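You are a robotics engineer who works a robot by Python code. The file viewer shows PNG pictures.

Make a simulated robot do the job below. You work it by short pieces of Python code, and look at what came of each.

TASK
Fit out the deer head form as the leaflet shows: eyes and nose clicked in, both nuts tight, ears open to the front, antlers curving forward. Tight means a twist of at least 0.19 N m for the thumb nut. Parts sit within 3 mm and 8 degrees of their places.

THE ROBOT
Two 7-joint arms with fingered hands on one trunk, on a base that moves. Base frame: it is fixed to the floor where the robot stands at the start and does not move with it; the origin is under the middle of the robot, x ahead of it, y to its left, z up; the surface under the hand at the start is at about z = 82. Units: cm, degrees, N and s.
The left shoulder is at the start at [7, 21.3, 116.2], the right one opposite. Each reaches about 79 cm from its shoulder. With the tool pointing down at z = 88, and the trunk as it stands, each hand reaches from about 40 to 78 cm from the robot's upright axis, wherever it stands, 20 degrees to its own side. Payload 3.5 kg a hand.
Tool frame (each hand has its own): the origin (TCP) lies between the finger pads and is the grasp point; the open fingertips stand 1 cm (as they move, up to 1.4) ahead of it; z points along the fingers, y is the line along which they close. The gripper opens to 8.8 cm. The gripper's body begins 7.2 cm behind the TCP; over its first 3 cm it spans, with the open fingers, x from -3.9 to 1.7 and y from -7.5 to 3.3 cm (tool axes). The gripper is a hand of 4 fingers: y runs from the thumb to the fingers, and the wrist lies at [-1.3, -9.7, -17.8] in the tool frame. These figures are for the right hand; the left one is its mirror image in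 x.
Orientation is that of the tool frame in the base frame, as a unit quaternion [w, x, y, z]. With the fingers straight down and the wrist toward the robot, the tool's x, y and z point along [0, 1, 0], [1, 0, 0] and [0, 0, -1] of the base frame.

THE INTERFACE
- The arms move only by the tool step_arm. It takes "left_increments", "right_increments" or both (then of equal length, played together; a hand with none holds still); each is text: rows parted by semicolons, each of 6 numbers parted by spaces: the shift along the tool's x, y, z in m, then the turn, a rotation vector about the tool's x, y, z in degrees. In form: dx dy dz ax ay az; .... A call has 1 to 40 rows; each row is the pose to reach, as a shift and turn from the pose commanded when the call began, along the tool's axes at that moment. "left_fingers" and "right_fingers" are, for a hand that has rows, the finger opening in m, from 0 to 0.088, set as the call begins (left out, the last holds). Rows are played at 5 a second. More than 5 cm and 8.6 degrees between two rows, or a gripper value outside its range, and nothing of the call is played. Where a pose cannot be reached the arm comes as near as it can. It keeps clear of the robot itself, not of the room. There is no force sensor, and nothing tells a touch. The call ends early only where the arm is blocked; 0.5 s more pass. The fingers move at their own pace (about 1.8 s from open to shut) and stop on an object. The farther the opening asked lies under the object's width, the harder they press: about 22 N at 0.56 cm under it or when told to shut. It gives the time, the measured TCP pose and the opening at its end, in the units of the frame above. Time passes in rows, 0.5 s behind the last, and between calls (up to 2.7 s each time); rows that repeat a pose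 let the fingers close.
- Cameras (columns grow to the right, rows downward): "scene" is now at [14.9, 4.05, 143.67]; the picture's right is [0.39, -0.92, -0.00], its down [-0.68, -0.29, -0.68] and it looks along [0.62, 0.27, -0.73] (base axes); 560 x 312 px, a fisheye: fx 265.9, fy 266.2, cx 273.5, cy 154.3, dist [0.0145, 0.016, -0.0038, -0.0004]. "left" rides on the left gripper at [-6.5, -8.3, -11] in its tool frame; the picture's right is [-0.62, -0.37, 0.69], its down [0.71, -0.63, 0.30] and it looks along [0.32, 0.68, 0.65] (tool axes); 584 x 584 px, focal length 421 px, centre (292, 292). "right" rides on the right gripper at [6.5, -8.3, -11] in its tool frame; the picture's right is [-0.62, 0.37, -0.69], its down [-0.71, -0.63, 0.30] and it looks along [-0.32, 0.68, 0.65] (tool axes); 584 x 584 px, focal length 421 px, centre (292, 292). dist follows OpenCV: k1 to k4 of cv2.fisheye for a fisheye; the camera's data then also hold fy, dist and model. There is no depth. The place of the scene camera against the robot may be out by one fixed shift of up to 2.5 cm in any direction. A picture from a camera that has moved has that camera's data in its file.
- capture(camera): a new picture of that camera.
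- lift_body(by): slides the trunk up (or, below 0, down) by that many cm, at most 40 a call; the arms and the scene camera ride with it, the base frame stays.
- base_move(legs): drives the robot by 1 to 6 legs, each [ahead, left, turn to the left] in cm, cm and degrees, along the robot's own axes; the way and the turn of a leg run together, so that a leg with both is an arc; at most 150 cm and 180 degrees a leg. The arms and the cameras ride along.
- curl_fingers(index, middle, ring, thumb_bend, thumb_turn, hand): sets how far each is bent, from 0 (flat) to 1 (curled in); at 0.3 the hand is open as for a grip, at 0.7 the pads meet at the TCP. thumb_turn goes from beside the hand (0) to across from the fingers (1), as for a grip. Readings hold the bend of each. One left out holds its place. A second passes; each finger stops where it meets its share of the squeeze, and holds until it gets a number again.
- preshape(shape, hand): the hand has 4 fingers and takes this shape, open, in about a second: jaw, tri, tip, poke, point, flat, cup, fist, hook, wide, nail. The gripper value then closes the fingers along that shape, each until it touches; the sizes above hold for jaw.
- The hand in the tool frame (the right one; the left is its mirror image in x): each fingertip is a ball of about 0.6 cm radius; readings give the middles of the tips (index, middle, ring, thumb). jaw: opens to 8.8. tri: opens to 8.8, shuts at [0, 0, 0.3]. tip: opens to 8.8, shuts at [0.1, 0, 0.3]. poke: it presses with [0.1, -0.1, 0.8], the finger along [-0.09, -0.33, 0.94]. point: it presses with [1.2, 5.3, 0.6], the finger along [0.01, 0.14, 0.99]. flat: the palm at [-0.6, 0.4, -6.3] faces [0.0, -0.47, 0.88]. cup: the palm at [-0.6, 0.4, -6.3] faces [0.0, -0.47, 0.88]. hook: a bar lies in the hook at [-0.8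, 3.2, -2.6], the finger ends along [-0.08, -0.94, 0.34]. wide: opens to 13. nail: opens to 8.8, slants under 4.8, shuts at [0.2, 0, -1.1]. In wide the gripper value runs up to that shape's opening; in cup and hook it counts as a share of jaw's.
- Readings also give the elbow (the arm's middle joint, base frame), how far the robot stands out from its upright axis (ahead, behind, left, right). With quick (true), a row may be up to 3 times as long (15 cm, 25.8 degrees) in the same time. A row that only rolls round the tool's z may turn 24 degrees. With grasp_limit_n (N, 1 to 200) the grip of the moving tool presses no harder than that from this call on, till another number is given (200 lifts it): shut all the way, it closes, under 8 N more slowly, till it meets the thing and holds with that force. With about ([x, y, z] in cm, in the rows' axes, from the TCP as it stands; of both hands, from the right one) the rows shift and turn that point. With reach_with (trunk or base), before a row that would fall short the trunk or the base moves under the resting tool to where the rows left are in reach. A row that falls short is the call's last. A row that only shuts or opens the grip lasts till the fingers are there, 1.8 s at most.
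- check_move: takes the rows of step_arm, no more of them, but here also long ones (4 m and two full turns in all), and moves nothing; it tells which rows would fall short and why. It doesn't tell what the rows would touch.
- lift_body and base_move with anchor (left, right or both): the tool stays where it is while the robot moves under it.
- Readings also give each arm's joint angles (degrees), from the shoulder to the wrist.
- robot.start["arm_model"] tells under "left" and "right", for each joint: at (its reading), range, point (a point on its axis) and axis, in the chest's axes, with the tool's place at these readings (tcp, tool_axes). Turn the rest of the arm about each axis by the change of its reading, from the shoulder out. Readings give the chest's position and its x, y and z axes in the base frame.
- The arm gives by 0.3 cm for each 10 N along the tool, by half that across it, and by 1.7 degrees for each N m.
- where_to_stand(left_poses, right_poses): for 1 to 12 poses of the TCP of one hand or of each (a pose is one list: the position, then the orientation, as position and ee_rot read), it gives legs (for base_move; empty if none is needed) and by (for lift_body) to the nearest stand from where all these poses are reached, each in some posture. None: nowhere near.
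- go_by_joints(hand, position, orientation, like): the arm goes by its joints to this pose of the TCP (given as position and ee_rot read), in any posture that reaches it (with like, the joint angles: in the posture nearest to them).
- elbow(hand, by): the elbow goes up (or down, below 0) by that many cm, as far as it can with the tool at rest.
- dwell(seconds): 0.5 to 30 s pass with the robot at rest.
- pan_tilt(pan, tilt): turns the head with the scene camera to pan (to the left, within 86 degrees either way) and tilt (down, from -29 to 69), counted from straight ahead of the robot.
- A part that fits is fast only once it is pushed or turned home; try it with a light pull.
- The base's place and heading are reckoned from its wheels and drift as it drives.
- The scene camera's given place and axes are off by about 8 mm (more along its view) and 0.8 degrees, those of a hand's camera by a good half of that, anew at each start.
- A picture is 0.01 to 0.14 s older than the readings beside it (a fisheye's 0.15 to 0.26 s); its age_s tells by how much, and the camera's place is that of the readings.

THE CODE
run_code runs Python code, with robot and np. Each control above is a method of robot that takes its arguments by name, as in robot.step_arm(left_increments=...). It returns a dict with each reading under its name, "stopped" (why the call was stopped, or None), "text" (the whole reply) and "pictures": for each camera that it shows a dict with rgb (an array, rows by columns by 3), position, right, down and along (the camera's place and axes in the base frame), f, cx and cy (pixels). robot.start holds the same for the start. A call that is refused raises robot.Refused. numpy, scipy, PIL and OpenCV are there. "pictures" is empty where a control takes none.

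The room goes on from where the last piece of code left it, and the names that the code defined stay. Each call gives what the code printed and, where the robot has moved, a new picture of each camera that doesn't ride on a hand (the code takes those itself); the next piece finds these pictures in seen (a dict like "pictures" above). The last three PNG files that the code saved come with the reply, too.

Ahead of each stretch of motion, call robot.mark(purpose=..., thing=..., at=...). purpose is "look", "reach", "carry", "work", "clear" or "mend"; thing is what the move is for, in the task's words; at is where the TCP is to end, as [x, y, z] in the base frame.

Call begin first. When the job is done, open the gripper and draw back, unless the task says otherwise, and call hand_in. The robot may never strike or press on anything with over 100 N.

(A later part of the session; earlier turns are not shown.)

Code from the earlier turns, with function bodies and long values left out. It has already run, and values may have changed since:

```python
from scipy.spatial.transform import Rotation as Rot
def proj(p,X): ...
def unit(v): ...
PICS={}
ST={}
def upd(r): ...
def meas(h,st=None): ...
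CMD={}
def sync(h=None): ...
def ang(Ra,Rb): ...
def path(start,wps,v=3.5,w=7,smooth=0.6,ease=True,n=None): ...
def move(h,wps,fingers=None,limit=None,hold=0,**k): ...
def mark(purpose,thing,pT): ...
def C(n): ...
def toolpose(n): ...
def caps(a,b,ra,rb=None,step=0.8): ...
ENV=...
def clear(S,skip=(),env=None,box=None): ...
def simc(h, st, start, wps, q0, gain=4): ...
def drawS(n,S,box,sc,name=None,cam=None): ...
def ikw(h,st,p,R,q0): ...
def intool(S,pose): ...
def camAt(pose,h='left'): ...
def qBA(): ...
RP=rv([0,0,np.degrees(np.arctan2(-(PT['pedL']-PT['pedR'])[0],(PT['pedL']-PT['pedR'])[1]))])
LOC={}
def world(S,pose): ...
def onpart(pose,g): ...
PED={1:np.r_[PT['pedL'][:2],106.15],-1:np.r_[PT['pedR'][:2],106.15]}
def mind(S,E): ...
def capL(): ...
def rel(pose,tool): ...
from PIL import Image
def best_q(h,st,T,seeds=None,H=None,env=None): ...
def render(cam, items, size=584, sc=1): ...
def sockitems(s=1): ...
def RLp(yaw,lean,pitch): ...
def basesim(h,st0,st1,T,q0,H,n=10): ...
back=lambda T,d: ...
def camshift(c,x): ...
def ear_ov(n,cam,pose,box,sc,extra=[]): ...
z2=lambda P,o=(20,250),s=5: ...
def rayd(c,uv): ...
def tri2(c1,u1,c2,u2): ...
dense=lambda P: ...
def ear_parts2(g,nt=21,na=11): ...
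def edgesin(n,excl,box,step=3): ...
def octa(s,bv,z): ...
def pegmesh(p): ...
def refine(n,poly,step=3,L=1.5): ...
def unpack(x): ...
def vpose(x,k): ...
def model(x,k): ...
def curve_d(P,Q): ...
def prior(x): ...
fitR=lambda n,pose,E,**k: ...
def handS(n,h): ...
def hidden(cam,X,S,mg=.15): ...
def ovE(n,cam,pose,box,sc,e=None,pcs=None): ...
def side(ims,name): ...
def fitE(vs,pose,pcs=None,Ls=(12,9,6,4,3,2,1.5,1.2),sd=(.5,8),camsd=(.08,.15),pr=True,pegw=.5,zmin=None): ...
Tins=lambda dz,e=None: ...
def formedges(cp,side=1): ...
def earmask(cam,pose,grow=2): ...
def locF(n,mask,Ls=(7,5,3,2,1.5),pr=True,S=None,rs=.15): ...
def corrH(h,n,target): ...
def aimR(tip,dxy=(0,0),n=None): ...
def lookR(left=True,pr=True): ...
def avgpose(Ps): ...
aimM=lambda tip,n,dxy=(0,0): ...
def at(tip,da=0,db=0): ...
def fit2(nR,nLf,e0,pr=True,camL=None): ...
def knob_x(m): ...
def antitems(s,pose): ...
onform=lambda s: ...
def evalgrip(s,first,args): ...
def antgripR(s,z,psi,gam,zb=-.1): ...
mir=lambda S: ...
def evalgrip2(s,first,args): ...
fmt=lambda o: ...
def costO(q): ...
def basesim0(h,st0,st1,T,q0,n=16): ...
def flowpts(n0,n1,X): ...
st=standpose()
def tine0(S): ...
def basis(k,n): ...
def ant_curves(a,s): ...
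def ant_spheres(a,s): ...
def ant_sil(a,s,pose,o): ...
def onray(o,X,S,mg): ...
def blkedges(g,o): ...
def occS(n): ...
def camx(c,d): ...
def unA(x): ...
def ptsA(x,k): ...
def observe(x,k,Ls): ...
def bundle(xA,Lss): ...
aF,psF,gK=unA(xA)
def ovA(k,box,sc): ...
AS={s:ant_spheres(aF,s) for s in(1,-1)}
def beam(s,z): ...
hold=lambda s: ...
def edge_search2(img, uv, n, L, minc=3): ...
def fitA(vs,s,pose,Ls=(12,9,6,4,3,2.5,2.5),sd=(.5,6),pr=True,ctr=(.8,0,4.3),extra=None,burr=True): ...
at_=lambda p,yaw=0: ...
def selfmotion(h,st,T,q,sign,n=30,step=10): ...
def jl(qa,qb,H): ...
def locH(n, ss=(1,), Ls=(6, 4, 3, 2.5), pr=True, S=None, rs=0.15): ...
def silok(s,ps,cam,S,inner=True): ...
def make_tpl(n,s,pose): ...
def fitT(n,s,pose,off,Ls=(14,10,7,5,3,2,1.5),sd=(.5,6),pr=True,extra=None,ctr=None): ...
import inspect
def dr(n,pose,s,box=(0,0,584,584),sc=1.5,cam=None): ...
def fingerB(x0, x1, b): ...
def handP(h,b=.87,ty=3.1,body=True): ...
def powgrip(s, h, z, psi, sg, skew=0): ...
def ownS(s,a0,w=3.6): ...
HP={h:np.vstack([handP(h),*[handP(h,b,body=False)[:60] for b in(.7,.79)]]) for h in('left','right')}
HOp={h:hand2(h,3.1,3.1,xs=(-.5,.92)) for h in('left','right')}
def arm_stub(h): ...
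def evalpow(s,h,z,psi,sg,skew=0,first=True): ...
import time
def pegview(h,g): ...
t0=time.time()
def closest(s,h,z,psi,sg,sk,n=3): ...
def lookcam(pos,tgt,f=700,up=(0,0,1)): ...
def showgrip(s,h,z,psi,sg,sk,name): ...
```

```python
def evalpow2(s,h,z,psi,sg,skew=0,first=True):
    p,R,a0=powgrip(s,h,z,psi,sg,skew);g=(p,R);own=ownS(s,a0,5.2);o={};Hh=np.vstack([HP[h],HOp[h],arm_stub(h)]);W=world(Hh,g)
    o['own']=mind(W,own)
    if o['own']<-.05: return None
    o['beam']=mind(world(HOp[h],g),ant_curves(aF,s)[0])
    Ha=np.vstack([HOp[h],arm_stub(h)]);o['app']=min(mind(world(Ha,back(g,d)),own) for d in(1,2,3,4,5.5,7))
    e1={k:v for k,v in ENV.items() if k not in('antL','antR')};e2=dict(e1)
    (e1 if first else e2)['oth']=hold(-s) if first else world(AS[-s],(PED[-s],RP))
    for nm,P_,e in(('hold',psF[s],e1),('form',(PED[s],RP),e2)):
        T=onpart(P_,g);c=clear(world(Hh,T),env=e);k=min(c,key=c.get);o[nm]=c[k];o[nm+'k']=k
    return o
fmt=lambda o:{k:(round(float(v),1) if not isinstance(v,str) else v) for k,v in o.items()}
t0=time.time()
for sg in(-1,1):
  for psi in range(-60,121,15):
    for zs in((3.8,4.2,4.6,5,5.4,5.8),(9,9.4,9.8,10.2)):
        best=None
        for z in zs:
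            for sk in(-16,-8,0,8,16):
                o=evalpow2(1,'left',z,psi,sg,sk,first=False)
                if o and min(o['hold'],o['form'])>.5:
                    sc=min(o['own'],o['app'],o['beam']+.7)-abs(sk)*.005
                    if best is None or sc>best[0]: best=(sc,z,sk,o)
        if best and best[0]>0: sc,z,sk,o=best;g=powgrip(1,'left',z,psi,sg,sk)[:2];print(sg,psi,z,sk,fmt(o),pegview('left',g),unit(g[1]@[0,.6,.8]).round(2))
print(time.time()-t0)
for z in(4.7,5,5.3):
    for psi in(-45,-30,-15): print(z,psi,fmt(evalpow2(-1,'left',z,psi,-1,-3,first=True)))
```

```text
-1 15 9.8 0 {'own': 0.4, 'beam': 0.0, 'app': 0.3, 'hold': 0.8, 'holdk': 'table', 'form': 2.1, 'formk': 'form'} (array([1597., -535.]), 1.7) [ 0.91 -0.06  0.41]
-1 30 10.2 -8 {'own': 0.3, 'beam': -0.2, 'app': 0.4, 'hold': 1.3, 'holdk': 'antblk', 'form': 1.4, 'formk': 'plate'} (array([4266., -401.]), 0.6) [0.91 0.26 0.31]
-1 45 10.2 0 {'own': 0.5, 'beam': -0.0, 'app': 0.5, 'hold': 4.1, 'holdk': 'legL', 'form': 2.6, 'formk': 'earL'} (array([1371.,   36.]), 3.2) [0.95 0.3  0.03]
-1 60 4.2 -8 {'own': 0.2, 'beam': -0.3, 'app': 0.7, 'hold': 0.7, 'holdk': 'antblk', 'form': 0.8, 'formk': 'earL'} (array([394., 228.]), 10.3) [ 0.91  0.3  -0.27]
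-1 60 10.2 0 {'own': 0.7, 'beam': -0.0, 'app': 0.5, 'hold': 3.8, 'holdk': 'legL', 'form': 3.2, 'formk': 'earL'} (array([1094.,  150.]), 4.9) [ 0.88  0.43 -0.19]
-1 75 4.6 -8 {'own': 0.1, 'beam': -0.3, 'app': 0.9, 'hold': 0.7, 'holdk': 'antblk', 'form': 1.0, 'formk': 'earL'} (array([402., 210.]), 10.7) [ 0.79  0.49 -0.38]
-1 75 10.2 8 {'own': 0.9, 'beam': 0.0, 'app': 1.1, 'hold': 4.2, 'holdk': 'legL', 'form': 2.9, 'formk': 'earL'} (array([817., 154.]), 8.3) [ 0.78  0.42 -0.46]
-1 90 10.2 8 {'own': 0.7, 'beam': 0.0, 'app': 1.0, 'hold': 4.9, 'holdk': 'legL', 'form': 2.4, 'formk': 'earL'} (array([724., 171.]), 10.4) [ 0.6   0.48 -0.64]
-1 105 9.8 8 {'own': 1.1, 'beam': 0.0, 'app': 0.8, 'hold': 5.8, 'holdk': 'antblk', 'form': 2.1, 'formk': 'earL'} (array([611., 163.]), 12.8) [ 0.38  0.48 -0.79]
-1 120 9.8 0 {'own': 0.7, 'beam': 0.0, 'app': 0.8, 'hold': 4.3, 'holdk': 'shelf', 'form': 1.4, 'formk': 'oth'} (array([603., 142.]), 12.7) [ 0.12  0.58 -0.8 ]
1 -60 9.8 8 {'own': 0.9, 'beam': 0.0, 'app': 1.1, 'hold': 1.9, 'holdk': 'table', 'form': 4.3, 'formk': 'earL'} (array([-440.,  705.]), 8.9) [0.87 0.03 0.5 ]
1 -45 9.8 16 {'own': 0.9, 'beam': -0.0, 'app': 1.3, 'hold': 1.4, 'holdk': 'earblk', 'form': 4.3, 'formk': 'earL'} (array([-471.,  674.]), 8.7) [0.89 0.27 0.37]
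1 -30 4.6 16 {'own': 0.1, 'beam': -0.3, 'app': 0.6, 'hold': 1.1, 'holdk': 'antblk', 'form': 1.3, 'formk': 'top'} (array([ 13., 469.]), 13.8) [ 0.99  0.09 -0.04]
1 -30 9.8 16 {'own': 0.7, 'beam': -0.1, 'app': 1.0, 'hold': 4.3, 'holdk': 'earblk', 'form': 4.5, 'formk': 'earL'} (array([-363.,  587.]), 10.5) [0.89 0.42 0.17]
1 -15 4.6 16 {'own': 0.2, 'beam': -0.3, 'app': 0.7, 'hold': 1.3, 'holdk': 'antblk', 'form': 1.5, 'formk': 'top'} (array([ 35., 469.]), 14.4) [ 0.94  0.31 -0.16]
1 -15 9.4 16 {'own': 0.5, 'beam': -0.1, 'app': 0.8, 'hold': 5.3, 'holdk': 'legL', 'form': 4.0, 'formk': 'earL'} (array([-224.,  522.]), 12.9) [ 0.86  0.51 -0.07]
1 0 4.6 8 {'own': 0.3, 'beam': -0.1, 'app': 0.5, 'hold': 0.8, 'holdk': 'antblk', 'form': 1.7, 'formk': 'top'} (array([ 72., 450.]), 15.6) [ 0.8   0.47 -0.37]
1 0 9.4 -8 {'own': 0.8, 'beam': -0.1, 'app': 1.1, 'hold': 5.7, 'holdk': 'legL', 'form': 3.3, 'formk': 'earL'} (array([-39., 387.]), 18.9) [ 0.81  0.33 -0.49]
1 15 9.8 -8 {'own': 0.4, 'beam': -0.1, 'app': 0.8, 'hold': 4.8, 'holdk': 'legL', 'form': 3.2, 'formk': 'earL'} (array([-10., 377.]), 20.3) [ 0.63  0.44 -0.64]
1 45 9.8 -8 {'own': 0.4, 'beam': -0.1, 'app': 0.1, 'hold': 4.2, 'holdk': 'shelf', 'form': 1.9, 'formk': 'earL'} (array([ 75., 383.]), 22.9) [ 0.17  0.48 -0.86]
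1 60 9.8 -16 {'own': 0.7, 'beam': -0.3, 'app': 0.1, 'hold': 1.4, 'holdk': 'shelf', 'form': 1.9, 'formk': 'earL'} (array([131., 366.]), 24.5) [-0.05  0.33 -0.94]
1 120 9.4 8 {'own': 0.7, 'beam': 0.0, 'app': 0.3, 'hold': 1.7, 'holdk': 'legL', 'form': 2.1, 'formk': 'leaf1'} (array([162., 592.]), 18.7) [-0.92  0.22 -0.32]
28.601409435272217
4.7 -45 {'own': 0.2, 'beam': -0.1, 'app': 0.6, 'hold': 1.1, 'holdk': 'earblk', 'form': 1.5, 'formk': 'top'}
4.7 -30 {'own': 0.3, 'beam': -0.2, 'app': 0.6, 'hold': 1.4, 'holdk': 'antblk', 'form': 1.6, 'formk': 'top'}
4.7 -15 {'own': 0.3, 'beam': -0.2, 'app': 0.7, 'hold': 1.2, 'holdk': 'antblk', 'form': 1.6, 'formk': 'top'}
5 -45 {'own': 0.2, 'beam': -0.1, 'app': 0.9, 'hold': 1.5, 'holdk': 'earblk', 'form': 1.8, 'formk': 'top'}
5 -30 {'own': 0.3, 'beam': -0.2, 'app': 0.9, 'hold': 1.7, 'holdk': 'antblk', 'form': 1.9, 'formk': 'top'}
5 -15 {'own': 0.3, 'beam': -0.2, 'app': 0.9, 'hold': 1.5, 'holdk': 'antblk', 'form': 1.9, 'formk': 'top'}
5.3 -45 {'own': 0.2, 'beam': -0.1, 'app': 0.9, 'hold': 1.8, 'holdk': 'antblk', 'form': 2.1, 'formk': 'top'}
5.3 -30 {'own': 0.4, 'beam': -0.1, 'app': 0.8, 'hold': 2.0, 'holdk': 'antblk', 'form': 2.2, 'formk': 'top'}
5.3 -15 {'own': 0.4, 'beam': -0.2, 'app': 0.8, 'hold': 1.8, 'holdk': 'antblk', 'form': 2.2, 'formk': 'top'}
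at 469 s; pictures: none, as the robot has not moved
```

```python
EDGE=np.vstack([caps([3.2,2.2,-6.6],[3.1,-2.6,-9.5],.7,.8,.7),caps([-1.1,2.2,-6.6],[-1.,-2.,-9.0],.65,.7,.7)])
HPx=np.vstack([HP['left'],HOp['left'],EDGE])
def det(s,z,psi,sg,sk,n=3):
    p,R,a0=powgrip(s,'left',z,psi,sg,sk);Cs=ant_curves(aF,s);W=world(HPx,(p,R));out={}
    for nm,E in(('burr',np.array([[0,0,.55,1.75]])),('brow',Cs[1])):
        d=np.linalg.norm(W[:,None,:3]-E[None,:,:3],axis=2)-W[:,None,3]-E[None,:,3];i,j=np.unravel_index(d.argmin(),d.shape);out[nm]=(round(float(d[i,j]),2),HPx[i,:3].round(1).tolist())
    Wo=world(np.vstack([HOp['left'],EDGE]),(p,R));E=Cs[0];d=np.linalg.norm(Wo[:,None,:3]-E[None,:,:3],axis=2)-Wo[:,None,3]-E[None,:,3];i,j=np.unravel_index(d.argmin(),d.shape);out['beam']=(round(float(d[i,j]),2),np.vstack([HOp['left'],EDGE])[i,:3].round(1).tolist())
    T=onpart(psF[s],(p,R));S=world(HPx,T);out['blk']=round(float(clear(S,env={'x':ENV['top']},box={'b':([73.6,3.7,81.9],[78.2,22.0,85.85])})['b']),2)
    return out
cur=rel(psF[1],meas('left'));
for z in(4.6,5,5.4,5.8):
  for psi in(-10,0,10):
    for sk in(0,8,14):
        g=powgrip(1,'left',z,psi,1,sk);print(z,psi,sk,det(1,z,psi,1,sk),'rot %.0f'%ang(onpart(psF[1],g[:2])[1],meas('left')[1]))
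```

```text
4.6 -10 0 {'burr': (0.08, [2.4, 2.1, -5.2]), 'brow': (-0.12, [-0.2, -2.4, -5.7]), 'beam': (-0.14, [2.5, 2.0, -6.6]), 'blk': 0.41} rot 13
4.6 -10 8 {'burr': (0.26, [3.2, 1.6, -7.0]), 'brow': (0.2, [-0.2, -2.4, -5.7]), 'beam': (-0.14, [2.5, 1.3, -7.1]), 'blk': 0.82} rot 15
4.6 -10 14 {'burr': (0.27, [3.2, 1.6, -7.0]), 'brow': (0.39, [-0.8, 2.1, -5.2]), 'beam': (-0.29, [-0.8, 2.6, -5.3]), 'blk': 0.94} rot 18
4.6 0 0 {'burr': (0.1, [2.4, 2.1, -4.7]), 'brow': (0.02, [-0.2, -2.4, -5.7]), 'beam': (-0.12, [2.5, 2.0, -6.6]), 'blk': 0.26} rot 4
4.6 0 8 {'burr': (0.35, [2.4, 2.1, -5.2]), 'brow': (0.25, [-0.5, 1.3, -7.1]), 'beam': (-0.13, [-0.8, 2.6, -5.3]), 'blk': 0.61} rot 7
4.6 0 14 {'burr': (0.39, [3.2, 1.6, -7.0]), 'brow': (0.24, [-0.5, 1.3, -7.1]), 'beam': (-0.28, [-0.8, 2.6, -5.3]), 'blk': 0.94} rot 13
4.6 10 0 {'burr': (0.11, [2.4, 2.1, -4.7]), 'brow': (0.05, [-0.5, 0.6, -7.5]), 'beam': (-0.1, [-0.2, -2.4, -5.7]), 'blk': 0.17} rot 7
4.6 10 8 {'burr': (0.4, [2.4, 2.1, -5.2]), 'brow': (0.09, [-0.5, 1.3, -7.1]), 'beam': (-0.12, [-0.8, 2.6, -5.3]), 'blk': 0.56} rot 9
4.6 10 14 {'burr': (0.52, [3.2, 1.6, -7.0]), 'brow': (0.08, [-0.5, 1.3, -7.1]), 'beam': (-0.27, [-0.8, 2.6, -5.3]), 'blk': 0.95} rot 14
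5 -10 0 {'burr': (0.41, [3.2, 2.2, -6.6]), 'brow': (-0.57, [-0.2, -2.2, -6.2]), 'beam': (-0.12, [2.5, 2.0, -6.6]), 'blk': 0.76} rot 15
5 -10 8 {'burr': (0.51, [3.2, 2.2, -6.6]), 'brow': (-0.22, [-0.2, -2.4, -5.7]), 'beam': (-0.12, [2.5, 1.3, -7.1]), 'blk': 1.14} rot 15
5 -10 14 {'burr': (0.52, [3.2, 1.6, -7.0]), 'brow': (0.01, [-0.2, -2.4, -5.7]), 'beam': (-0.26, [-0.8, 2.6, -5.3]), 'blk': 1.29} rot 17
5 0 0 {'burr': (0.47, [2.4, 2.1, -4.7]), 'brow': (-0.4, [-0.2, -2.2, -6.2]), 'beam': (-0.1, [2.5, 2.0, -6.6]), 'blk': 0.57} rot 6
5 0 8 {'burr': (0.63, [3.2, 2.2, -6.6]), 'brow': (-0.06, [-0.2, -2.2, -6.2]), 'beam': (-0.11, [-0.8, 2.6, -5.3]), 'blk': 0.91} rot 6
5 0 14 {'burr': (0.65, [3.2, 1.6, -7.0]), 'brow': (0.14, [-0.5, 1.3, -7.1]), 'beam': (-0.26, [-0.8, 2.6, -5.3]), 'blk': 1.24} rot 11
5 10 0 {'burr': (0.49, [2.4, 2.1, -4.7]), 'brow': (-0.18, [-0.2, -2.2, -6.2]), 'beam': (-0.09, [-0.2, -2.4, -5.7]), 'blk': 0.47} rot 8
5 10 8 {'burr': (0.76, [2.4, 2.1, -5.2]), 'brow': (-0.12, [-0.5, 0.6, -7.5]), 'beam': (-0.1, [-0.8, 2.6, -5.3]), 'blk': 0.87} rot 7
5 10 14 {'burr': (0.8, [3.2, 1.6, -7.0]), 'brow': (-0.08, [-0.5, 1.3, -7.1]), 'beam': (-0.25, [-0.8, 2.6, -5.3]), 'blk': 1.25} rot 11
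5.4 -10 0 {'burr': (0.72, [3.2, 2.2, -6.6]), 'brow': (-1.05, [-0.2, -2.2, -6.2]), 'beam': (-0.1, [2.5, 2.0, -6.6]), 'blk': 1.13} rot 16
5.4 -10 8 {'burr': (0.81, [3.2, 2.2, -6.6]), 'brow': (-0.67, [-0.2, -2.2, -6.2]), 'beam': (-0.11, [2.5, 1.3, -7.1]), 'blk': 1.49} rot 15
5.4 -10 14 {'burr': (0.84, [3.2, 1.6, -7.0]), 'brow': (-0.43, [-0.2, -2.4, -5.7]), 'beam': (-0.23, [-0.8, 2.6, -5.3]), 'blk': 1.65} rot 17
5.4 0 0 {'burr': (0.86, [3.2, 2.2, -6.6]), 'brow': (-0.84, [-0.3, -2.1, -6.8]), 'beam': (-0.08, [-0.2, -2.4, -5.7]), 'blk': 0.91} rot 9
5.4 0 8 {'burr': (0.93, [3.2, 2.2, -6.6]), 'brow': (-0.5, [-0.2, -2.2, -6.2]), 'beam': (-0.09, [2.5, 1.3, -7.1]), 'blk': 1.24} rot 6
5.4 0 14 {'burr': (0.97, [3.2, 1.6, -7.0]), 'brow': (-0.26, [-0.2, -2.2, -6.2]), 'beam': (-0.23, [-0.8, 2.6, -5.3]), 'blk': 1.58} rot 9
5.4 10 0 {'burr': (0.9, [2.4, 2.1, -4.7]), 'brow': (-0.61, [-0.3, -2.1, -6.8]), 'beam': (-0.08, [-0.2, -2.4, -5.7]), 'blk': 0.8} rot 9
5.4 10 8 {'burr': (1.07, [3.2, 2.2, -6.6]), 'brow': (-0.28, [-0.5, 0.6, -7.5]), 'beam': (-0.08, [-0.8, 2.3, -5.8]), 'blk': 1.2} rot 6
5.4 10 14 {'burr': (1.13, [3.2, 1.6, -7.0]), 'brow': (-0.26, [-0.5, 0.6, -7.5]), 'beam': (-0.22, [-0.8, 2.6, -5.3]), 'blk': 1.57} rot 9
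5.8 -10 0 {'burr': (1.08, [3.2, 2.2, -6.6]), 'brow': (-1.53, [-0.2, -2.2, -6.2]), 'beam': (-0.08, [2.5, 2.0, -6.6]), 'blk': 1.52} rot 18
5.8 -10 8 {'burr': (1.17, [3.2, 2.2, -6.6]), 'brow': (-1.16, [-0.2, -2.2, -6.2]), 'beam': (-0.09, [2.5, 1.3, -7.1]), 'blk': 1.86} rot 16
5.8 -10 14 {'burr': (1.2, [3.2, 1.6, -7.0]), 'brow': (-0.89, [-0.2, -2.2, -6.2]), 'beam': (-0.21, [-0.8, 2.6, -5.3]), 'blk': 2.02} rot 17
5.8 0 0 {'burr': (1.22, [3.2, 2.2, -6.6]), 'brow': (-1.33, [-0.3, -2.1, -6.8]), 'beam': (-0.08, [-0.2, -2.4, -5.7]), 'blk': 1.27} rot 11
5.8 0 8 {'burr': (1.29, [3.2, 2.2, -6.6]), 'brow': (-0.94, [-0.3, -2.1, -6.8]), 'beam': (-0.08, [2.5, 1.3, -7.1]), 'blk': 1.61} rot 6
5.8 0 14 {'burr': (1.34, [3.2, 1.6, -7.0]), 'brow': (-0.7, [-0.2, -2.2, -6.2]), 'beam': (-0.21, [-0.8, 2.6, -5.3]), 'blk': 1.95} rot 8
5.8 10 0 {'burr': (1.35, [2.4, 2.1, -4.7]), 'brow': (-1.07, [-0.3, -2.0, -7.3]), 'beam': (-0.08, [-0.2, -2.4, -5.7]), 'blk': 1.16} rot 11
5.8 10 8 {'burr': (1.43, [3.2, 2.2, -6.6]), 'brow': (-0.69, [-0.3, -2.1, -6.8]), 'beam': (-0.07, [2.5, 1.3, -7.1]), 'blk': 1.57} rot 6
5.8 10 14 {'burr': (1.5, [3.2, 1.6, -7.0]), 'brow': (-0.45, [-0.3, -2.1, -6.8]), 'beam': (-0.2, [-0.8, 2.6, -5.3]), 'blk': 1.93} rot 8
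at 469 s; pictures: none, as the robot has not moved
```

```python
n='L156';occ=world(handS(n,'left'),toolpose(n))
f=fitA([(n,C(n),occ)],1,(psF[1][0]+[-.2,0,0],psF[1][1]),Ls=(8,6,4,3,3,2.5,2.5),sd=(.3,.7))
print(f[0],Rot.from_matrix(f[1]@psF[1][1].T).as_rotvec()*57.3)
lh=locH(n,(1,));print(lh[0]-toolpose(n)[0])
for k in('L150','L151'):
    f2=fitA([(k,C(k),world(handS(k,'left'),toolpose(k)))],1,psF[1],Ls=(8,6,4,3,3,2.5,2.5),sd=(.3,.7));print(k,f2[0],Rot.from_matrix(f2[1]@psF[1][1].T).as_rotvec()*57.3)
side([dr(n,f,1),dr(k,f2,1)],'a.png')
gL=powgrip(1,'left',4.6,-4,1,9)[:2];print(det(1,4.6,-4,1,9));TG=onpart(psF[1],gL);print(TG,rel(meas('left'),TG)[0],ang(TG[1],meas('left')[1]))
q0=np.array(ST['left_joint angles']);print(simc('left',st,meas('left'),[TG],q0)[-1])
```

```text
[149] med px [0.71] d [-0.26 -0.24  0.07 -0.48 -0.4  -0.42] sd [0.06 0.05 0.03 0.24 0.34 0.4 ]
[75.38 18.09 85.89] [-0.48 -0.4  -0.42]
L156 116 4 med px 1.14 shift [ 0.24 -0.03 -0.1  -0.17  0.01 -0.07] sd [0.04 0.03 0.04]
[ 0.24 -0.03 -0.1 ]
[163] med px [0.74] d [-0.23 -0.15  0.06 -0.04 -0.53  0.39] sd [0.05 0.04 0.03 0.16 0.21 0.27]
L150 [75.62 18.21 85.87] [-0.04 -0.53  0.4 ]
[162] med px [0.75] d [-0.24 -0.18  0.07  0.04 -0.61  0.39] sd [0.06 0.04 0.03 0.21 0.32 0.38]
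L151 [75.61 18.19 85.88] [ 0.04 -0.61  0.39]
{'burr': (0.33, [3.2, 1.6, -7.0]), 'brow': (0.3, [-0.2, -2.4, -5.7]), 'beam': (-0.16, [-0.8, 2.6, -5.3]), 'blk': 0.72}
(array([81.48, 19.09, 90.78]), array([[-0.14,  0.07,  0.99],
       [-0.41,  0.91, -0.13],
       [-0.9 , -0.42, -0.1 ]])) [ 0.17 -0.01 -4.62] 10.216135377595783
(array([ 52.76,  45.96,  17.  ,   4.32,   0.61,   9.35, 118.47]), np.float64(0.8483260459680347))
at 469 s; pictures: a.png
```

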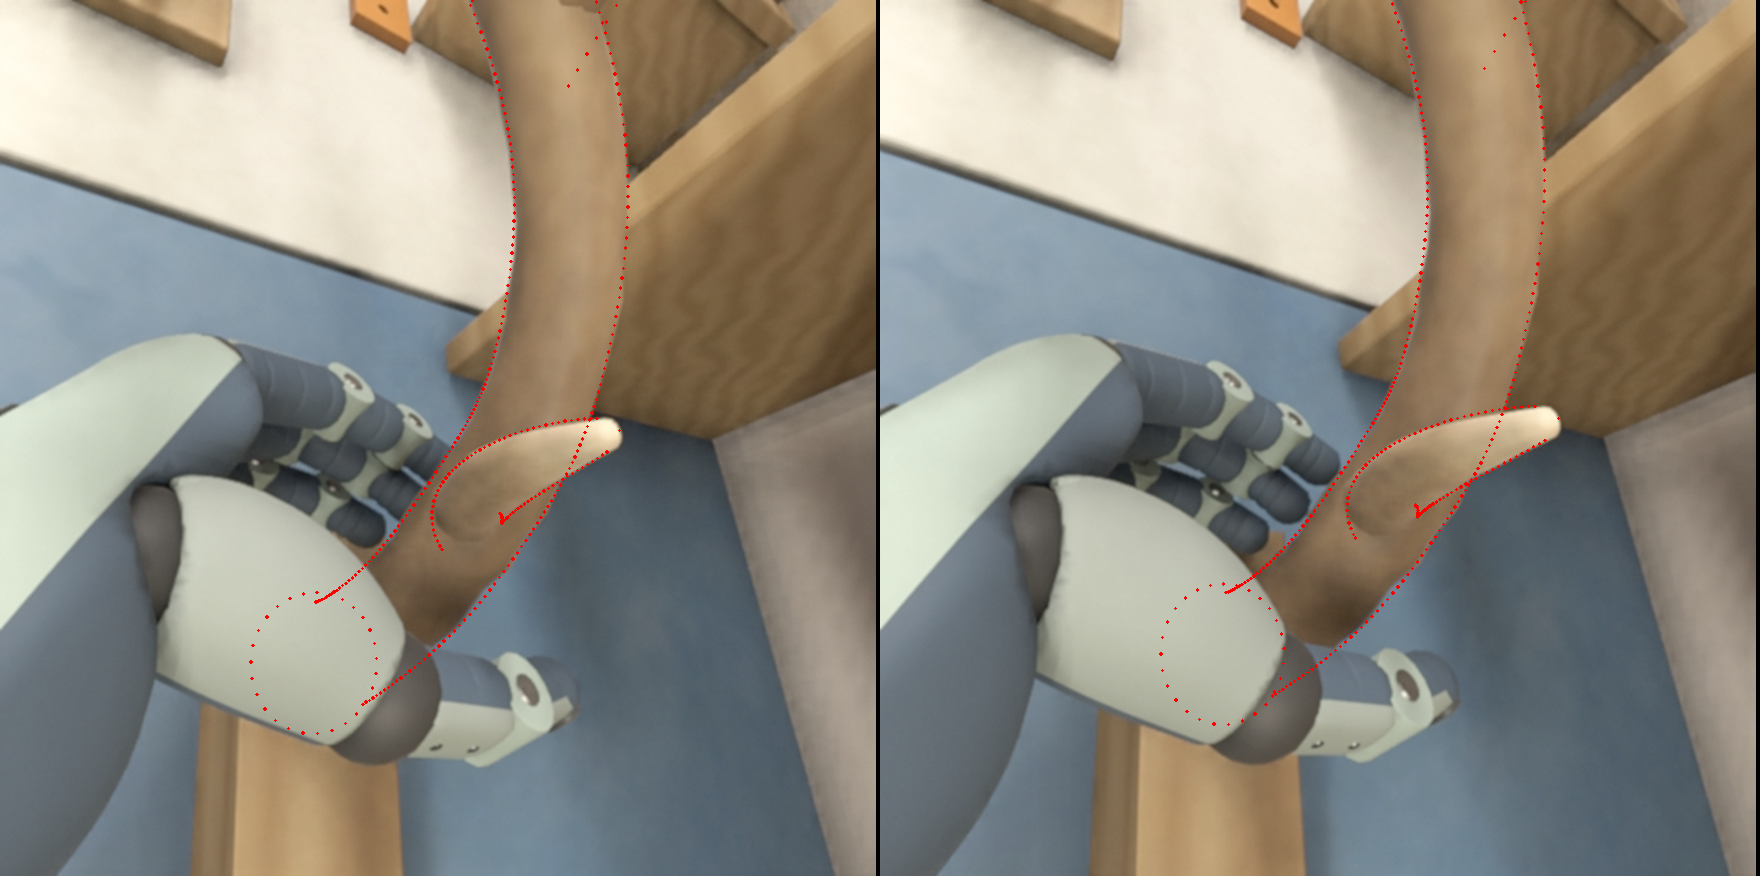

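```python
gR=powgrip(-1,'left',5.1,-30,-1,-3)[:2]
qR=np.array(ST['right_joint angles']);TR=meas('right')
print(st)
for z in(118,115,112,109,106):
    s2=(st[0],st[1],st[2],z);q=q0.copy();qr=qR.copy()
    for zz in np.linspace(st[3],z,6): q=ikw('left',(*st[:3],zz),*meas('left'),q);qr=ikw('right',(*st[:3],zz),*TR,qr)
    o=simc('left',s2,meas('left'),[TG],q);print(z,q.round(),'grip',o[-1][0].round(),round(o[-1][1],2),'right',qr.round())
    for nm,T in(('formL',onpart((PED[1],RP),gL)),('holdR',onpart(psF[-1],gR)),('formR',onpart((PED[-1],RP),gR))):
        print('   ',nm,[(round(b[0]),b[1].round().tolist()) for b in best_q('left',s2,T)[:3]])
```

```text
(1.839016246919131, -30.9392370297385, -23.59232022366039, 122.44)
118 [106.  61.   3.  60.   6.  24.  93.] grip [ 80.  54.  13.  35.  -2.  21. 101.] 0.0 right [ 95.  15.  74.  62.   3. -23. -52.]
    formL [(24, [121.0, 3.0, 15.0, 71.0, 60.0, 13.0, 133.0]), (24, [121.0, 3.0, 15.0, 71.0, 60.0, 13.0, 133.0]), (23, [121.0, 4.0, 17.0, 71.0, 61.0, 14.0, 132.0])]
    holdR [(55, [90.0, 32.0, -34.0, 59.0, -20.0, 51.0, -106.0]), (52, [88.0, 29.0, -39.0, 60.0, -16.0, 52.0, -97.0]), (45, [83.0, 22.0, -47.0, 61.0, -6.0, 55.0, -78.0])]
    formR [(35, [121.0, 12.0, 32.0, 77.0, 46.0, 37.0, -123.0]), (35, [121.0, 12.0, 32.0, 77.0, 46.0, 37.0, -123.0]), (31, [70.0, 35.0, 116.0, 82.0, -0.0, 71.0, 129.0])]
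115 [117.  62.  -2.  64.   8.  23.  89.] grip [92. 57.  8. 44. -2. 22. 95.] 0.0 right [ 98.  15.  75.  63.   5. -23. -50.]
    formL [(24, [125.0, 2.0, 14.0, 72.0, 60.0, 10.0, 131.0]), (24, [125.0, 2.0, 14.0, 72.0, 60.0, 10.0, 131.0]), (24, [125.0, 3.0, 15.0, 72.0, 60.0, 11.0, 130.0])]
    holdR [(55, [97.0, 32.0, -37.0, 64.0, -25.0, 49.0, -112.0]), (51, [94.0, 28.0, -42.0, 65.0, -21.0, 52.0, -101.0]), (44, [89.0, 21.0, -50.0, 66.0, -12.0, 55.0, -82.0])]
    formR [(35, [125.0, 12.0, 32.0, 77.0, 46.0, 33.0, -124.0]), (35, [125.0, 12.0, 31.0, 77.0, 46.0, 33.0, -123.0]), (28, [127.0, 5.0, 20.0, 78.0, 42.0, 28.0, -114.0])]
112 [127.  63.  -7.  67.  10.  23.  86.] grip [103.  59.   5.  50.  -1.  23.  90.] 0.0 right [102.  15.  76.  62.   7. -25. -48.]
    formL [(25, [128.0, 2.0, 13.0, 71.0, 59.0, 7.0, 128.0]), (25, [128.0, 2.0, 14.0, 71.0, 59.0, 7.0, 128.0]), (24, [128.0, 2.0, 14.0, 71.0, 60.0, 8.0, 128.0])]
    holdR [(54, [102.0, 31.0, -40.0, 68.0, -28.0, 48.0, -114.0]), (50, [99.0, 27.0, -46.0, 68.0, -25.0, 51.0, -104.0]), (44, [94.0, 21.0, -53.0, 69.0, -18.0, 55.0, -87.0])]
    formR [(34, [128.0, 11.0, 31.0, 77.0, 47.0, 30.0, -125.0]), (34, [128.0, 11.0, 30.0, 77.0, 46.0, 29.0, -124.0]), (27, [131.0, 4.0, 19.0, 78.0, 42.0, 24.0, -115.0])]
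109 [136.  62. -11.  70.  13.  21.  84.] grip [113.  61.   1.  54.   1.  22.  85.] 0.0 right [105.  14.  77.  61.   9. -26. -46.]
    formL [(25, [131.0, 2.0, 14.0, 70.0, 59.0, 5.0, 125.0]), (25, [131.0, 2.0, 13.0, 70.0, 59.0, 4.0, 125.0]), (25, [131.0, 2.0, 13.0, 70.0, 59.0, 4.0, 125.0])]
    holdR [(53, [108.0, 30.0, -43.0, 71.0, -31.0, 46.0, -117.0]), (49, [104.0, 26.0, -48.0, 72.0, -29.0, 50.0, -107.0]), (43, [98.0, 20.0, -56.0, 72.0, -23.0, 54.0, -91.0])]
    formR [(34, [131.0, 11.0, 31.0, 75.0, 47.0, 26.0, -126.0]), (33, [132.0, 10.0, 30.0, 75.0, 46.0, 25.0, -125.0]), (26, [134.0, 3.0, 18.0, 77.0, 40.0, 20.0, -116.0])]
106 [144.  61. -15.  72.  16.  20.  83.] grip [122.  61.  -3.  58.   3.  21.  82.] 0.01 right [108.  13.  78.  59.  11. -29. -45.]
    formL [(24, [134.0, 1.0, 13.0, 68.0, 59.0, 1.0, 122.0]), (24, [134.0, 1.0, 12.0, 68.0, 59.0, 1.0, 122.0]), (24, [134.0, 1.0, 12.0, 68.0, 59.0, 1.0, 122.0])]
    holdR [(51, [112.0, 29.0, -47.0, 74.0, -33.0, 45.0, -117.0]), (48, [109.0, 25.0, -51.0, 74.0, -32.0, 47.0, -109.0]), (43, [104.0, 20.0, -58.0, 74.0, -29.0, 51.0, -97.0])]
    formR [(33, [134.0, 10.0, 30.0, 74.0, 47.0, 22.0, -128.0]), (33, [134.0, 10.0, 29.0, 74.0, 46.0, 21.0, -127.0]), (25, [137.0, 2.0, 16.0, 75.0, 39.0, 15.0, -117.0])]
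at 469 s; pictures: none, as the robot has not moved
```

```python
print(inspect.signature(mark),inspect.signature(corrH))
mark('mend','left antler',TG[0])
r=upd(robot.lift_body(by=-7.4,anchor='both'));print(r['text'][:900])
sync();n=capL();f=fitA([(n,C(n),world(handS(n,'left'),toolpose(n)))],1,f,Ls=(10,8,6,4,3,3,2.5,2.5),sd=(.4,.7));print(n,f[0],meas('left')[0],meas('right')[0])
dr(n,f,1).save('a.png')
```

```text
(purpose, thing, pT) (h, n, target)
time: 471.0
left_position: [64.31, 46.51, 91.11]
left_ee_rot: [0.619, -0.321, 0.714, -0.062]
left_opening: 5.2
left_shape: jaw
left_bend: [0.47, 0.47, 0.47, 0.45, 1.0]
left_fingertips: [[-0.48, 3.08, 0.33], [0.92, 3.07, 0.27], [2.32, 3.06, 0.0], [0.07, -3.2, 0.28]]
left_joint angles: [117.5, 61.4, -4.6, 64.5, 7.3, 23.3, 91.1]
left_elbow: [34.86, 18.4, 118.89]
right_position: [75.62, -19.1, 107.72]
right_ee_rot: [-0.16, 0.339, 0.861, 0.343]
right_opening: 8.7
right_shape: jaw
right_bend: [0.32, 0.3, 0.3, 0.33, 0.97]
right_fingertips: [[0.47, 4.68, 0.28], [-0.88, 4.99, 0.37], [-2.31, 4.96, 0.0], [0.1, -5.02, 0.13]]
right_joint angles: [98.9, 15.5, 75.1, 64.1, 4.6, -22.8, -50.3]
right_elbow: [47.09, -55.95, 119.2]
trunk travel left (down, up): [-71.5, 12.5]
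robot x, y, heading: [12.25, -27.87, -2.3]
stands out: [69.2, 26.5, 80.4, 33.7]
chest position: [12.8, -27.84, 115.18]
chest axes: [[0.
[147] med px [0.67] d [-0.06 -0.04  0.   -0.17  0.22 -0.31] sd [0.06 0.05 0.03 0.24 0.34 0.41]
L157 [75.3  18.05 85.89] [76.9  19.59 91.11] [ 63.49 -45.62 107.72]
at 471 s; pictures: scene, a.png
```

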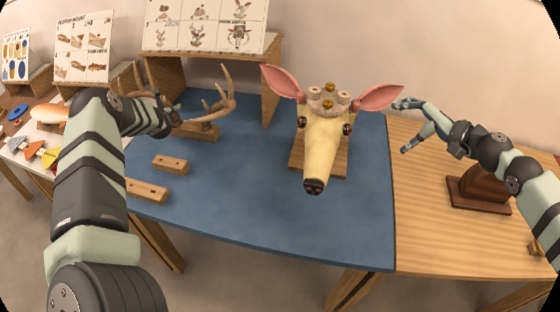

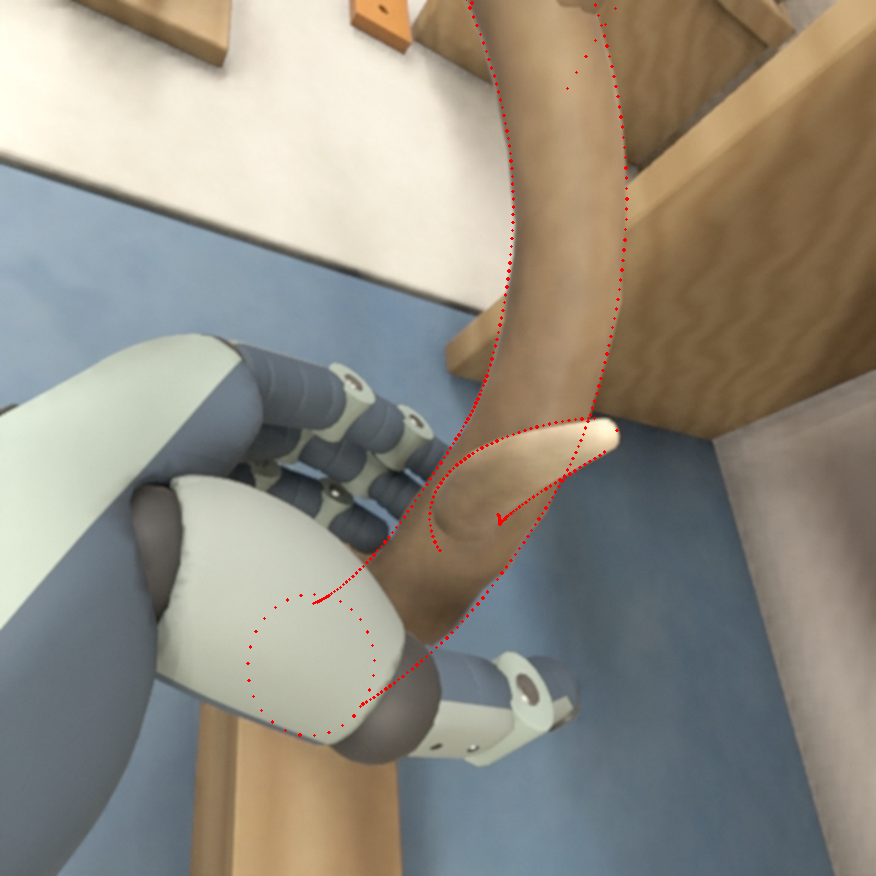

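```python
st=(st[0],st[1],st[2],115.18)
pt=np.array([.85,1.3,4.6])
fa=fitA([(n,C(n),world(handS(n,'left'),toolpose(n)))],1,(psF[1][0]+[-.3,-.1,.05],psF[1][1]),Ls=(8,6,4,3,3,2.5,2.5),sd=(.3,.35))
for k,F in(('f',f),('fa',fa),('f2',f2)): print(k,F[0]+F[1]@pt,Rot.from_matrix(F[1]@psF[1][1].T).as_rotvec()*57.3)
print(toolpose(n)[0]-meas('left')[0],ang(toolpose(n)[1],meas('left')[1]))
TG=onpart(fa,gL);A=np.vstack([[[0,0,.55,1.75]]]+ant_curves(aF,1));AW=world(A,fa)
W1=back(TG,1.2)
for P in path(toolpose(n),[W1,TG],v=.6,ease=False):
    S=world(np.vstack([HOp['left'],EDGE]),P);d=np.linalg.norm(S[:,None,:3]-AW[None,:,:3],axis=2)-S[:,None,3]-AW[None,:,3];i,j=np.unravel_index(d.argmin(),d.shape)
    print(P[0].round(2),round(d[i,j],2),np.vstack([HOp['left'],EDGE])[i,:3].round(1),A[j,:3].round(1),round(float(clear(S,env={'x':ENV['top']},box={'b':([73.6,3.7,81.9],[78.2,22.0,85.85])})['b']),2))
```

```text
[150] med px [0.7] d [-0.13 -0.11 -0.   -0.37 -0.37 -0.22] sd [0.04 0.03 0.03 0.15 0.23 0.26]
f [76.12 19.4  90.48] [-0.66 -0.19 -0.73]
fa [76.19 19.47 90.46] [-0.37 -0.37 -0.22]
f2 [76.36 19.5  90.49] [ 0.04 -0.61  0.39]
[-0.02  0.11  0.02] 0.05654697494548657
[77.39 19.58 91.1 ] 0.91 [-0.5  3.2 -0.4] [1.3 2.5 6.2] 1.1
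[77.92 19.46 91.07] 0.87 [-0.6  3.4 -1. ] [1.4 2.6 6.3] 1.07
[78.44 19.35 91.04] 0.86 [-0.6  3.5 -1.7] [1.4 2.6 6.3] 1.02
[78.96 19.23 91.01] 0.77 [-0.7  3.2 -3.9] [1.4 2.6 6.3] 0.96
[79.48 19.11 90.98] 0.53 [-0.7  3.  -4.4] [1.4 2.6 6.3] 0.89
[80.   19.01 90.94] 0.3 [-0.8  2.8 -4.9] [1.4 2.6 6.3] 0.83
[80.53 18.94 90.9 ] 0.08 [-0.8  2.8 -4.9] [1.4 2.6 6.3] 0.77
[81.06 18.87 90.85] -0.16 [-0.8  2.6 -5.3] [1.4 2.6 6.3] 0.72
at 471 s; pictures: none, as the robot has not moved
```

```python
LOC[n]=toolpose(n)
r=move('left',[corrH('left',n,back(TG,1.0))],v=1.2,w=5)
n=capL();fb=fitA([(n,C(n),world(handS(n,'left'),toolpose(n)))],1,fa,Ls=(10,8,6,4,3,3,2.5,2.5),sd=(.3,.35));print(n,fb[0]+fb[1]@pt,Rot.from_matrix(fb[1]@psF[1][1].T).as_rotvec()*57.3,ST['left_joint angles'])
print(meas('left')[0]-CMD['left'][0],ang(meas('left')[1],CMD['left'][1]))
side([dr(n,fb,1),drawS(n,world(handS(n,'left'),toolpose(n)),(0,0,584,584),1.5)],'a.png')
```

```text
left at [80.15 18.82 90.86] err [ 0.06 -0.07 -0.07] rot err [ 0.19 -0.02 -0.09] open 5.2 q [98.9, 58.6, 2.6, 51.4, -3.6, 26.8, 93.9]
[125] med px [0.61] d [-0.04 -0.06 -0.07 -0.02  0.08 -0.24] sd [0.04 0.04 0.03 0.16 0.22 0.26]
L158 [76.15 19.41 90.39] [-0.39 -0.28 -0.46] [98.9, 58.6, 2.6, 51.4, -3.6, 26.8, 93.9]
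[ 0.06 -0.07 -0.07] 0.21413728921371597
at 472 s; pictures: scene, a.png
```

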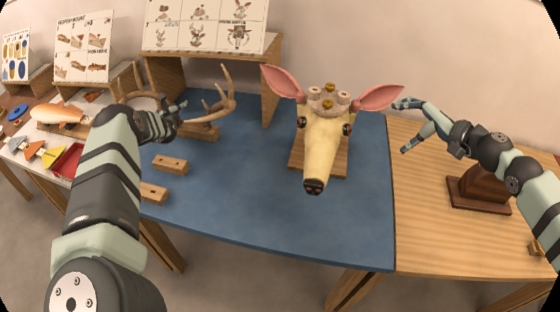

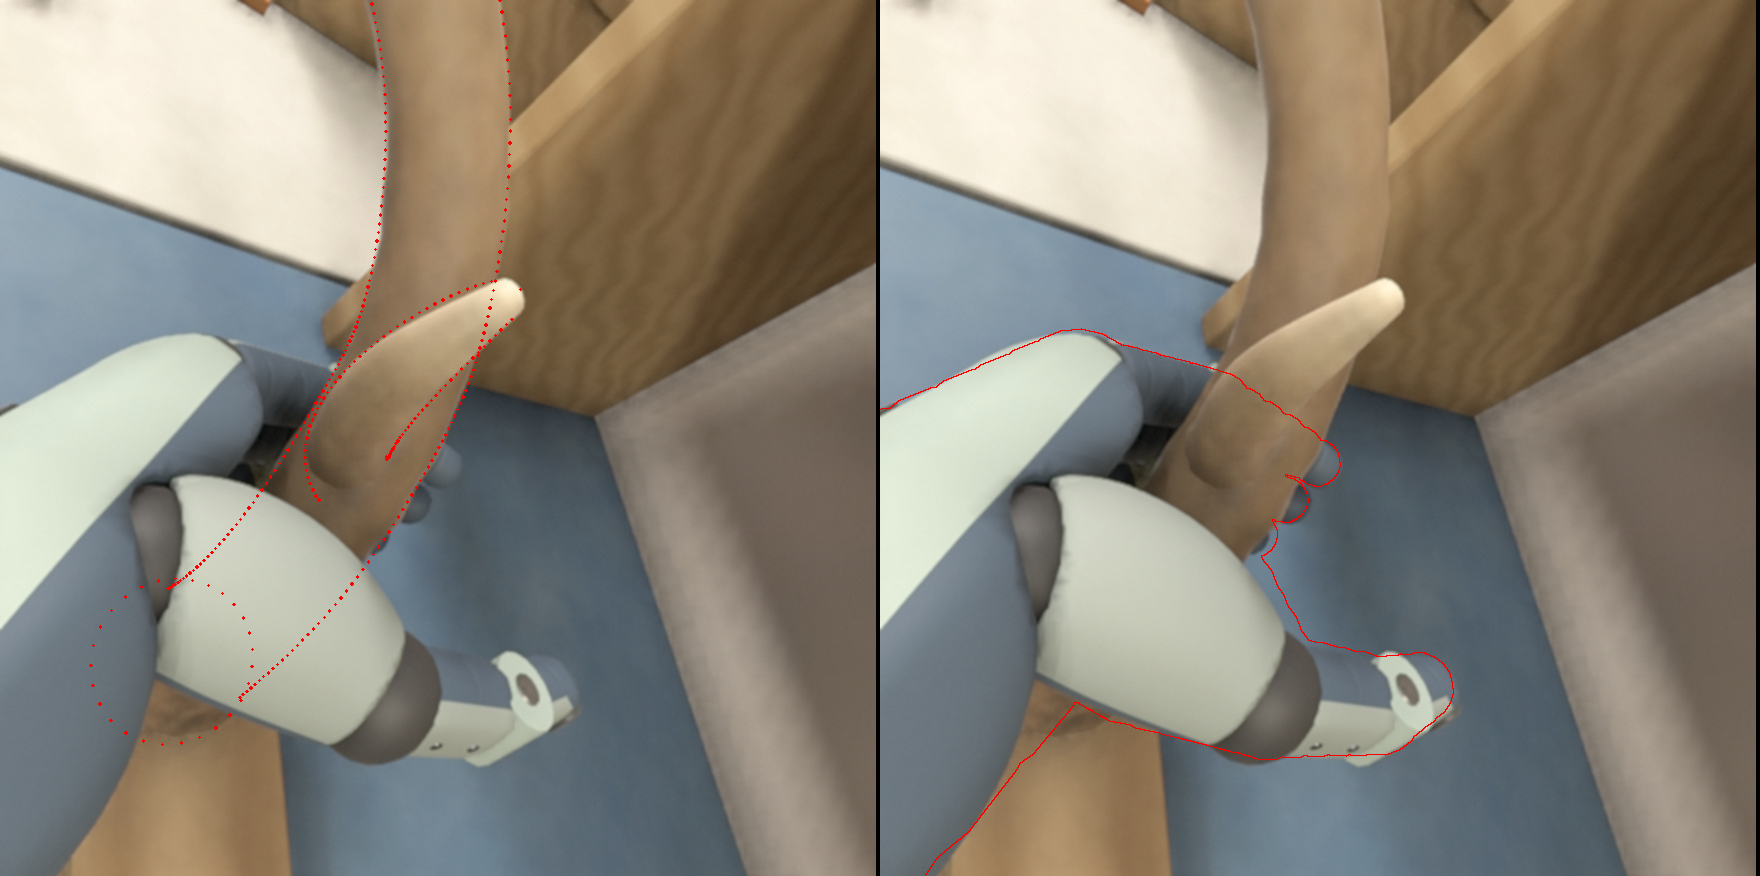

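```python
LOC[n]=toolpose(n);TG=onpart(fb,gL)
r=move('left',[corrH('left',n,TG)],v=.4,w=3)
n=capL();fc=fitA([(n,C(n),world(handS(n,'left'),toolpose(n)))],1,fb,Ls=(10,8,6,4,3,3,2.5,2.5),sd=(.3,.6));print(n,fc[0]+fc[1]@pt,Rot.from_matrix(fc[1]@psF[1][1].T).as_rotvec()*57.3,ST['left_fingertips'])
print('beam in tool',intool(np.array([[*(fc[0]+fc[1]@pt),0]]),toolpose(n)))
dr(n,fc,1).save('a.png')
```

```text
left at [81.03 18.88 90.85] err [0.   0.1  0.03] rot err [ 0.07 -0.14  0.16] open 5.2 q [95.5, 57.4, 4.8, 47.5, -2.7, 24.8, 95.6]
[113] med px [0.7] d [ 0.21  0.08  0.01  0.34  0.21 -0.5 ] sd [0.06 0.05 0.02 0.25 0.33 0.37]
L159 [76.37 19.49 90.41] [-0.05 -0.07 -0.96] [[-0.48, 3.08, 0.33], [0.92, 3.07, 0.27], [2.32, 3.06, 0.0], [0.07, -3.2, 0.28]]
beam in tool [[ 0.79  0.35 -4.64  0.  ]]
at 474 s; pictures: scene, a.png
```

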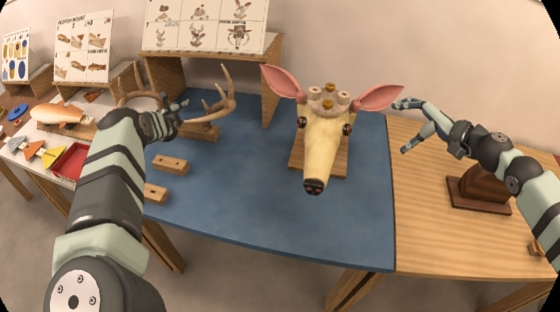

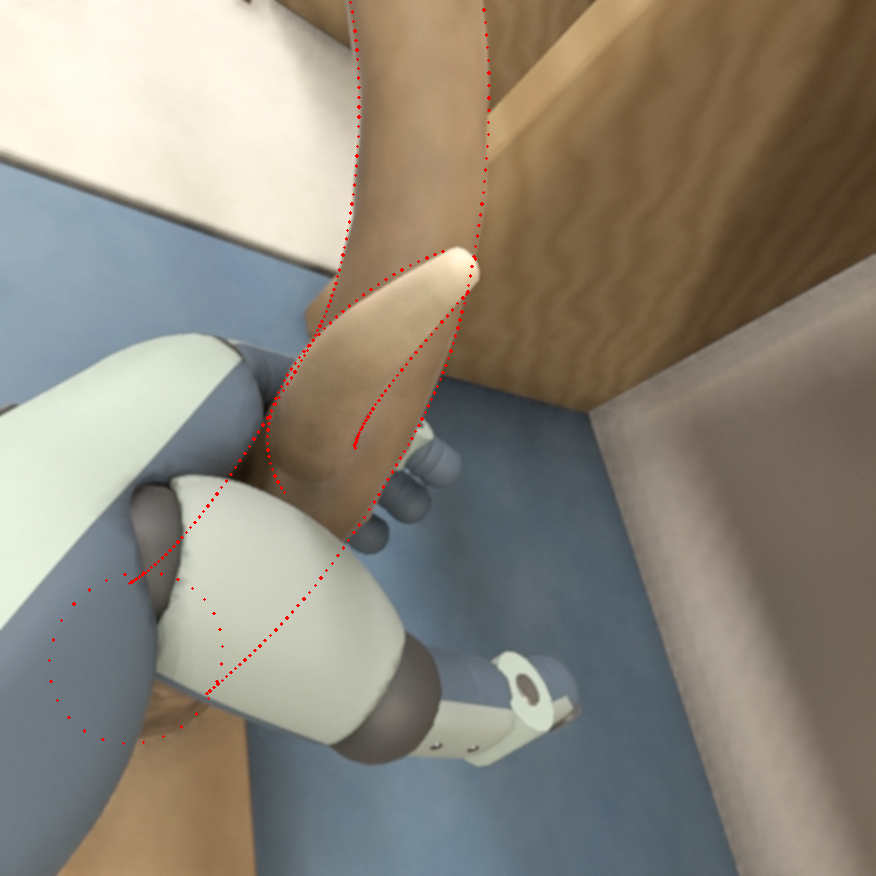

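```python
r=upd(robot.curl_fingers(index=1,middle=1,ring=1,hand='left'));print(ST['left_bend'],ST['left_fingertips'],meas('left')[0]-CMD['left'][0],r['text'][-300:])
n=capL();Image.fromarray(PICS[n]['rgb']).save('a.png')
```

```text
[0.55, 0.78, 0.77, 0.49, 1.0] [[-0.46, 2.28, 0.3], [0.91, -0.37, -1.14], [2.26, -0.42, -1.31], [0.07, -3.2, 0.28]] [0.04 0.09 0.02] 42, -56.2, 118.74]
trunk travel left (down, up): [-71.5, 12.5]
robot x, y, heading: [12.25, -27.87, -2.3]
stands out: [69.2, 26.5, 81.1, 33.6]
chest position: [12.9, -27.74, 115.27]
chest axes: [[0.9993, -0.038, -0.0036], [0.0379, 0.9993, -0.0027], [0.0037, 0.0025, 1.0]]
head pan, tilt: [38.0, 45.9]
at 475 s; pictures: scene, a.png
```

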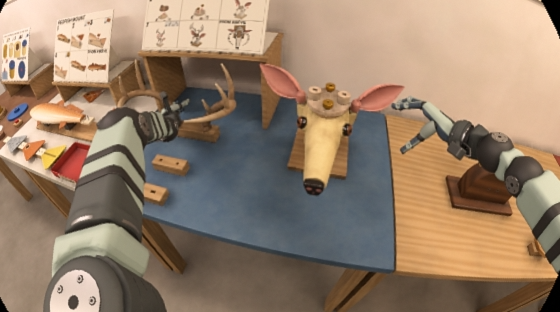

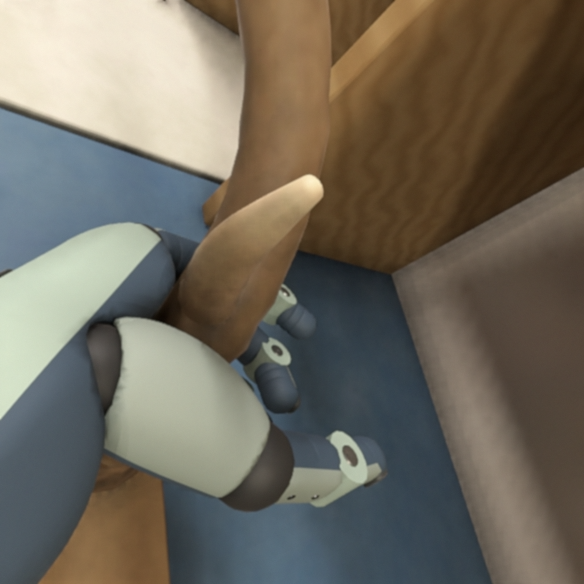

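```python
r=upd(robot.dwell(seconds=0.5));print(ST['time'],ST['left_bend'],ST['left_fingertips'],meas('left')[0]-CMD['left'][0],Rot.from_matrix(meas('left')[1]@CMD['left'][1].T).as_rotvec()*57.3)
n=capL();fd=fitA([(n,C(n),world(handS('L159','left'),toolpose(n)))],1,fc,Ls=(10,8,6,4,3,3,2.5,2.5),sd=(.3,.6));print(n,fd[0]+fd[1]@pt,Rot.from_matrix(fd[1]@psF[1][1].T).as_rotvec()*57.3)
print('beam in tool',intool(np.array([[*(fd[0]+fd[1]@pt),0]]),toolpose(n)))
print(intool(world(ant_curves(aF,1)[0],fd),toolpose(n))[2:26:2].round(2))
dr(n,fd,1).save('a.png')
```

```text
475.8 [0.55, 0.87, 0.85, 0.47, 1.0] [[-0.45, 2.28, 0.34], [0.85, -1.48, -2.57], [2.19, -1.53, -2.59], [0.07, -3.2, 0.28]] [ 0.11  0.15 -0.23] [ 0.21 -0.21 -0.34]
[106] med px [0.62] d [-0.01 -0.14  0.04  0.34  0.49  0.09] sd [0.06 0.05 0.05 0.32 0.43 0.52]
L161 [76.36 19.35 90.46] [ 0.29  0.42 -0.87]
beam in tool [[ 0.75  0.08 -4.77  0.  ]]
[[ 4.03  0.19 -5.07  1.37]
 [ 3.8   0.14 -5.05  1.35]
 [ 3.54  0.09 -5.03  1.33]
 [ 3.27  0.05 -5.    1.32]
 [ 2.99  0.02 -4.98  1.3 ]
 [ 2.69 -0.01 -4.95  1.29]
 [ 2.38 -0.03 -4.92  1.28]
 [ 2.06 -0.04 -4.89  1.28]
 [ 1.74 -0.04 -4.86  1.27]
 [ 1.4  -0.02 -4.83  1.27]
 [ 1.07  0.   -4.8   1.27]
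 [ 0.73  0.05 -4.77  1.26]]
at 476 s; pictures: scene, a.png
```

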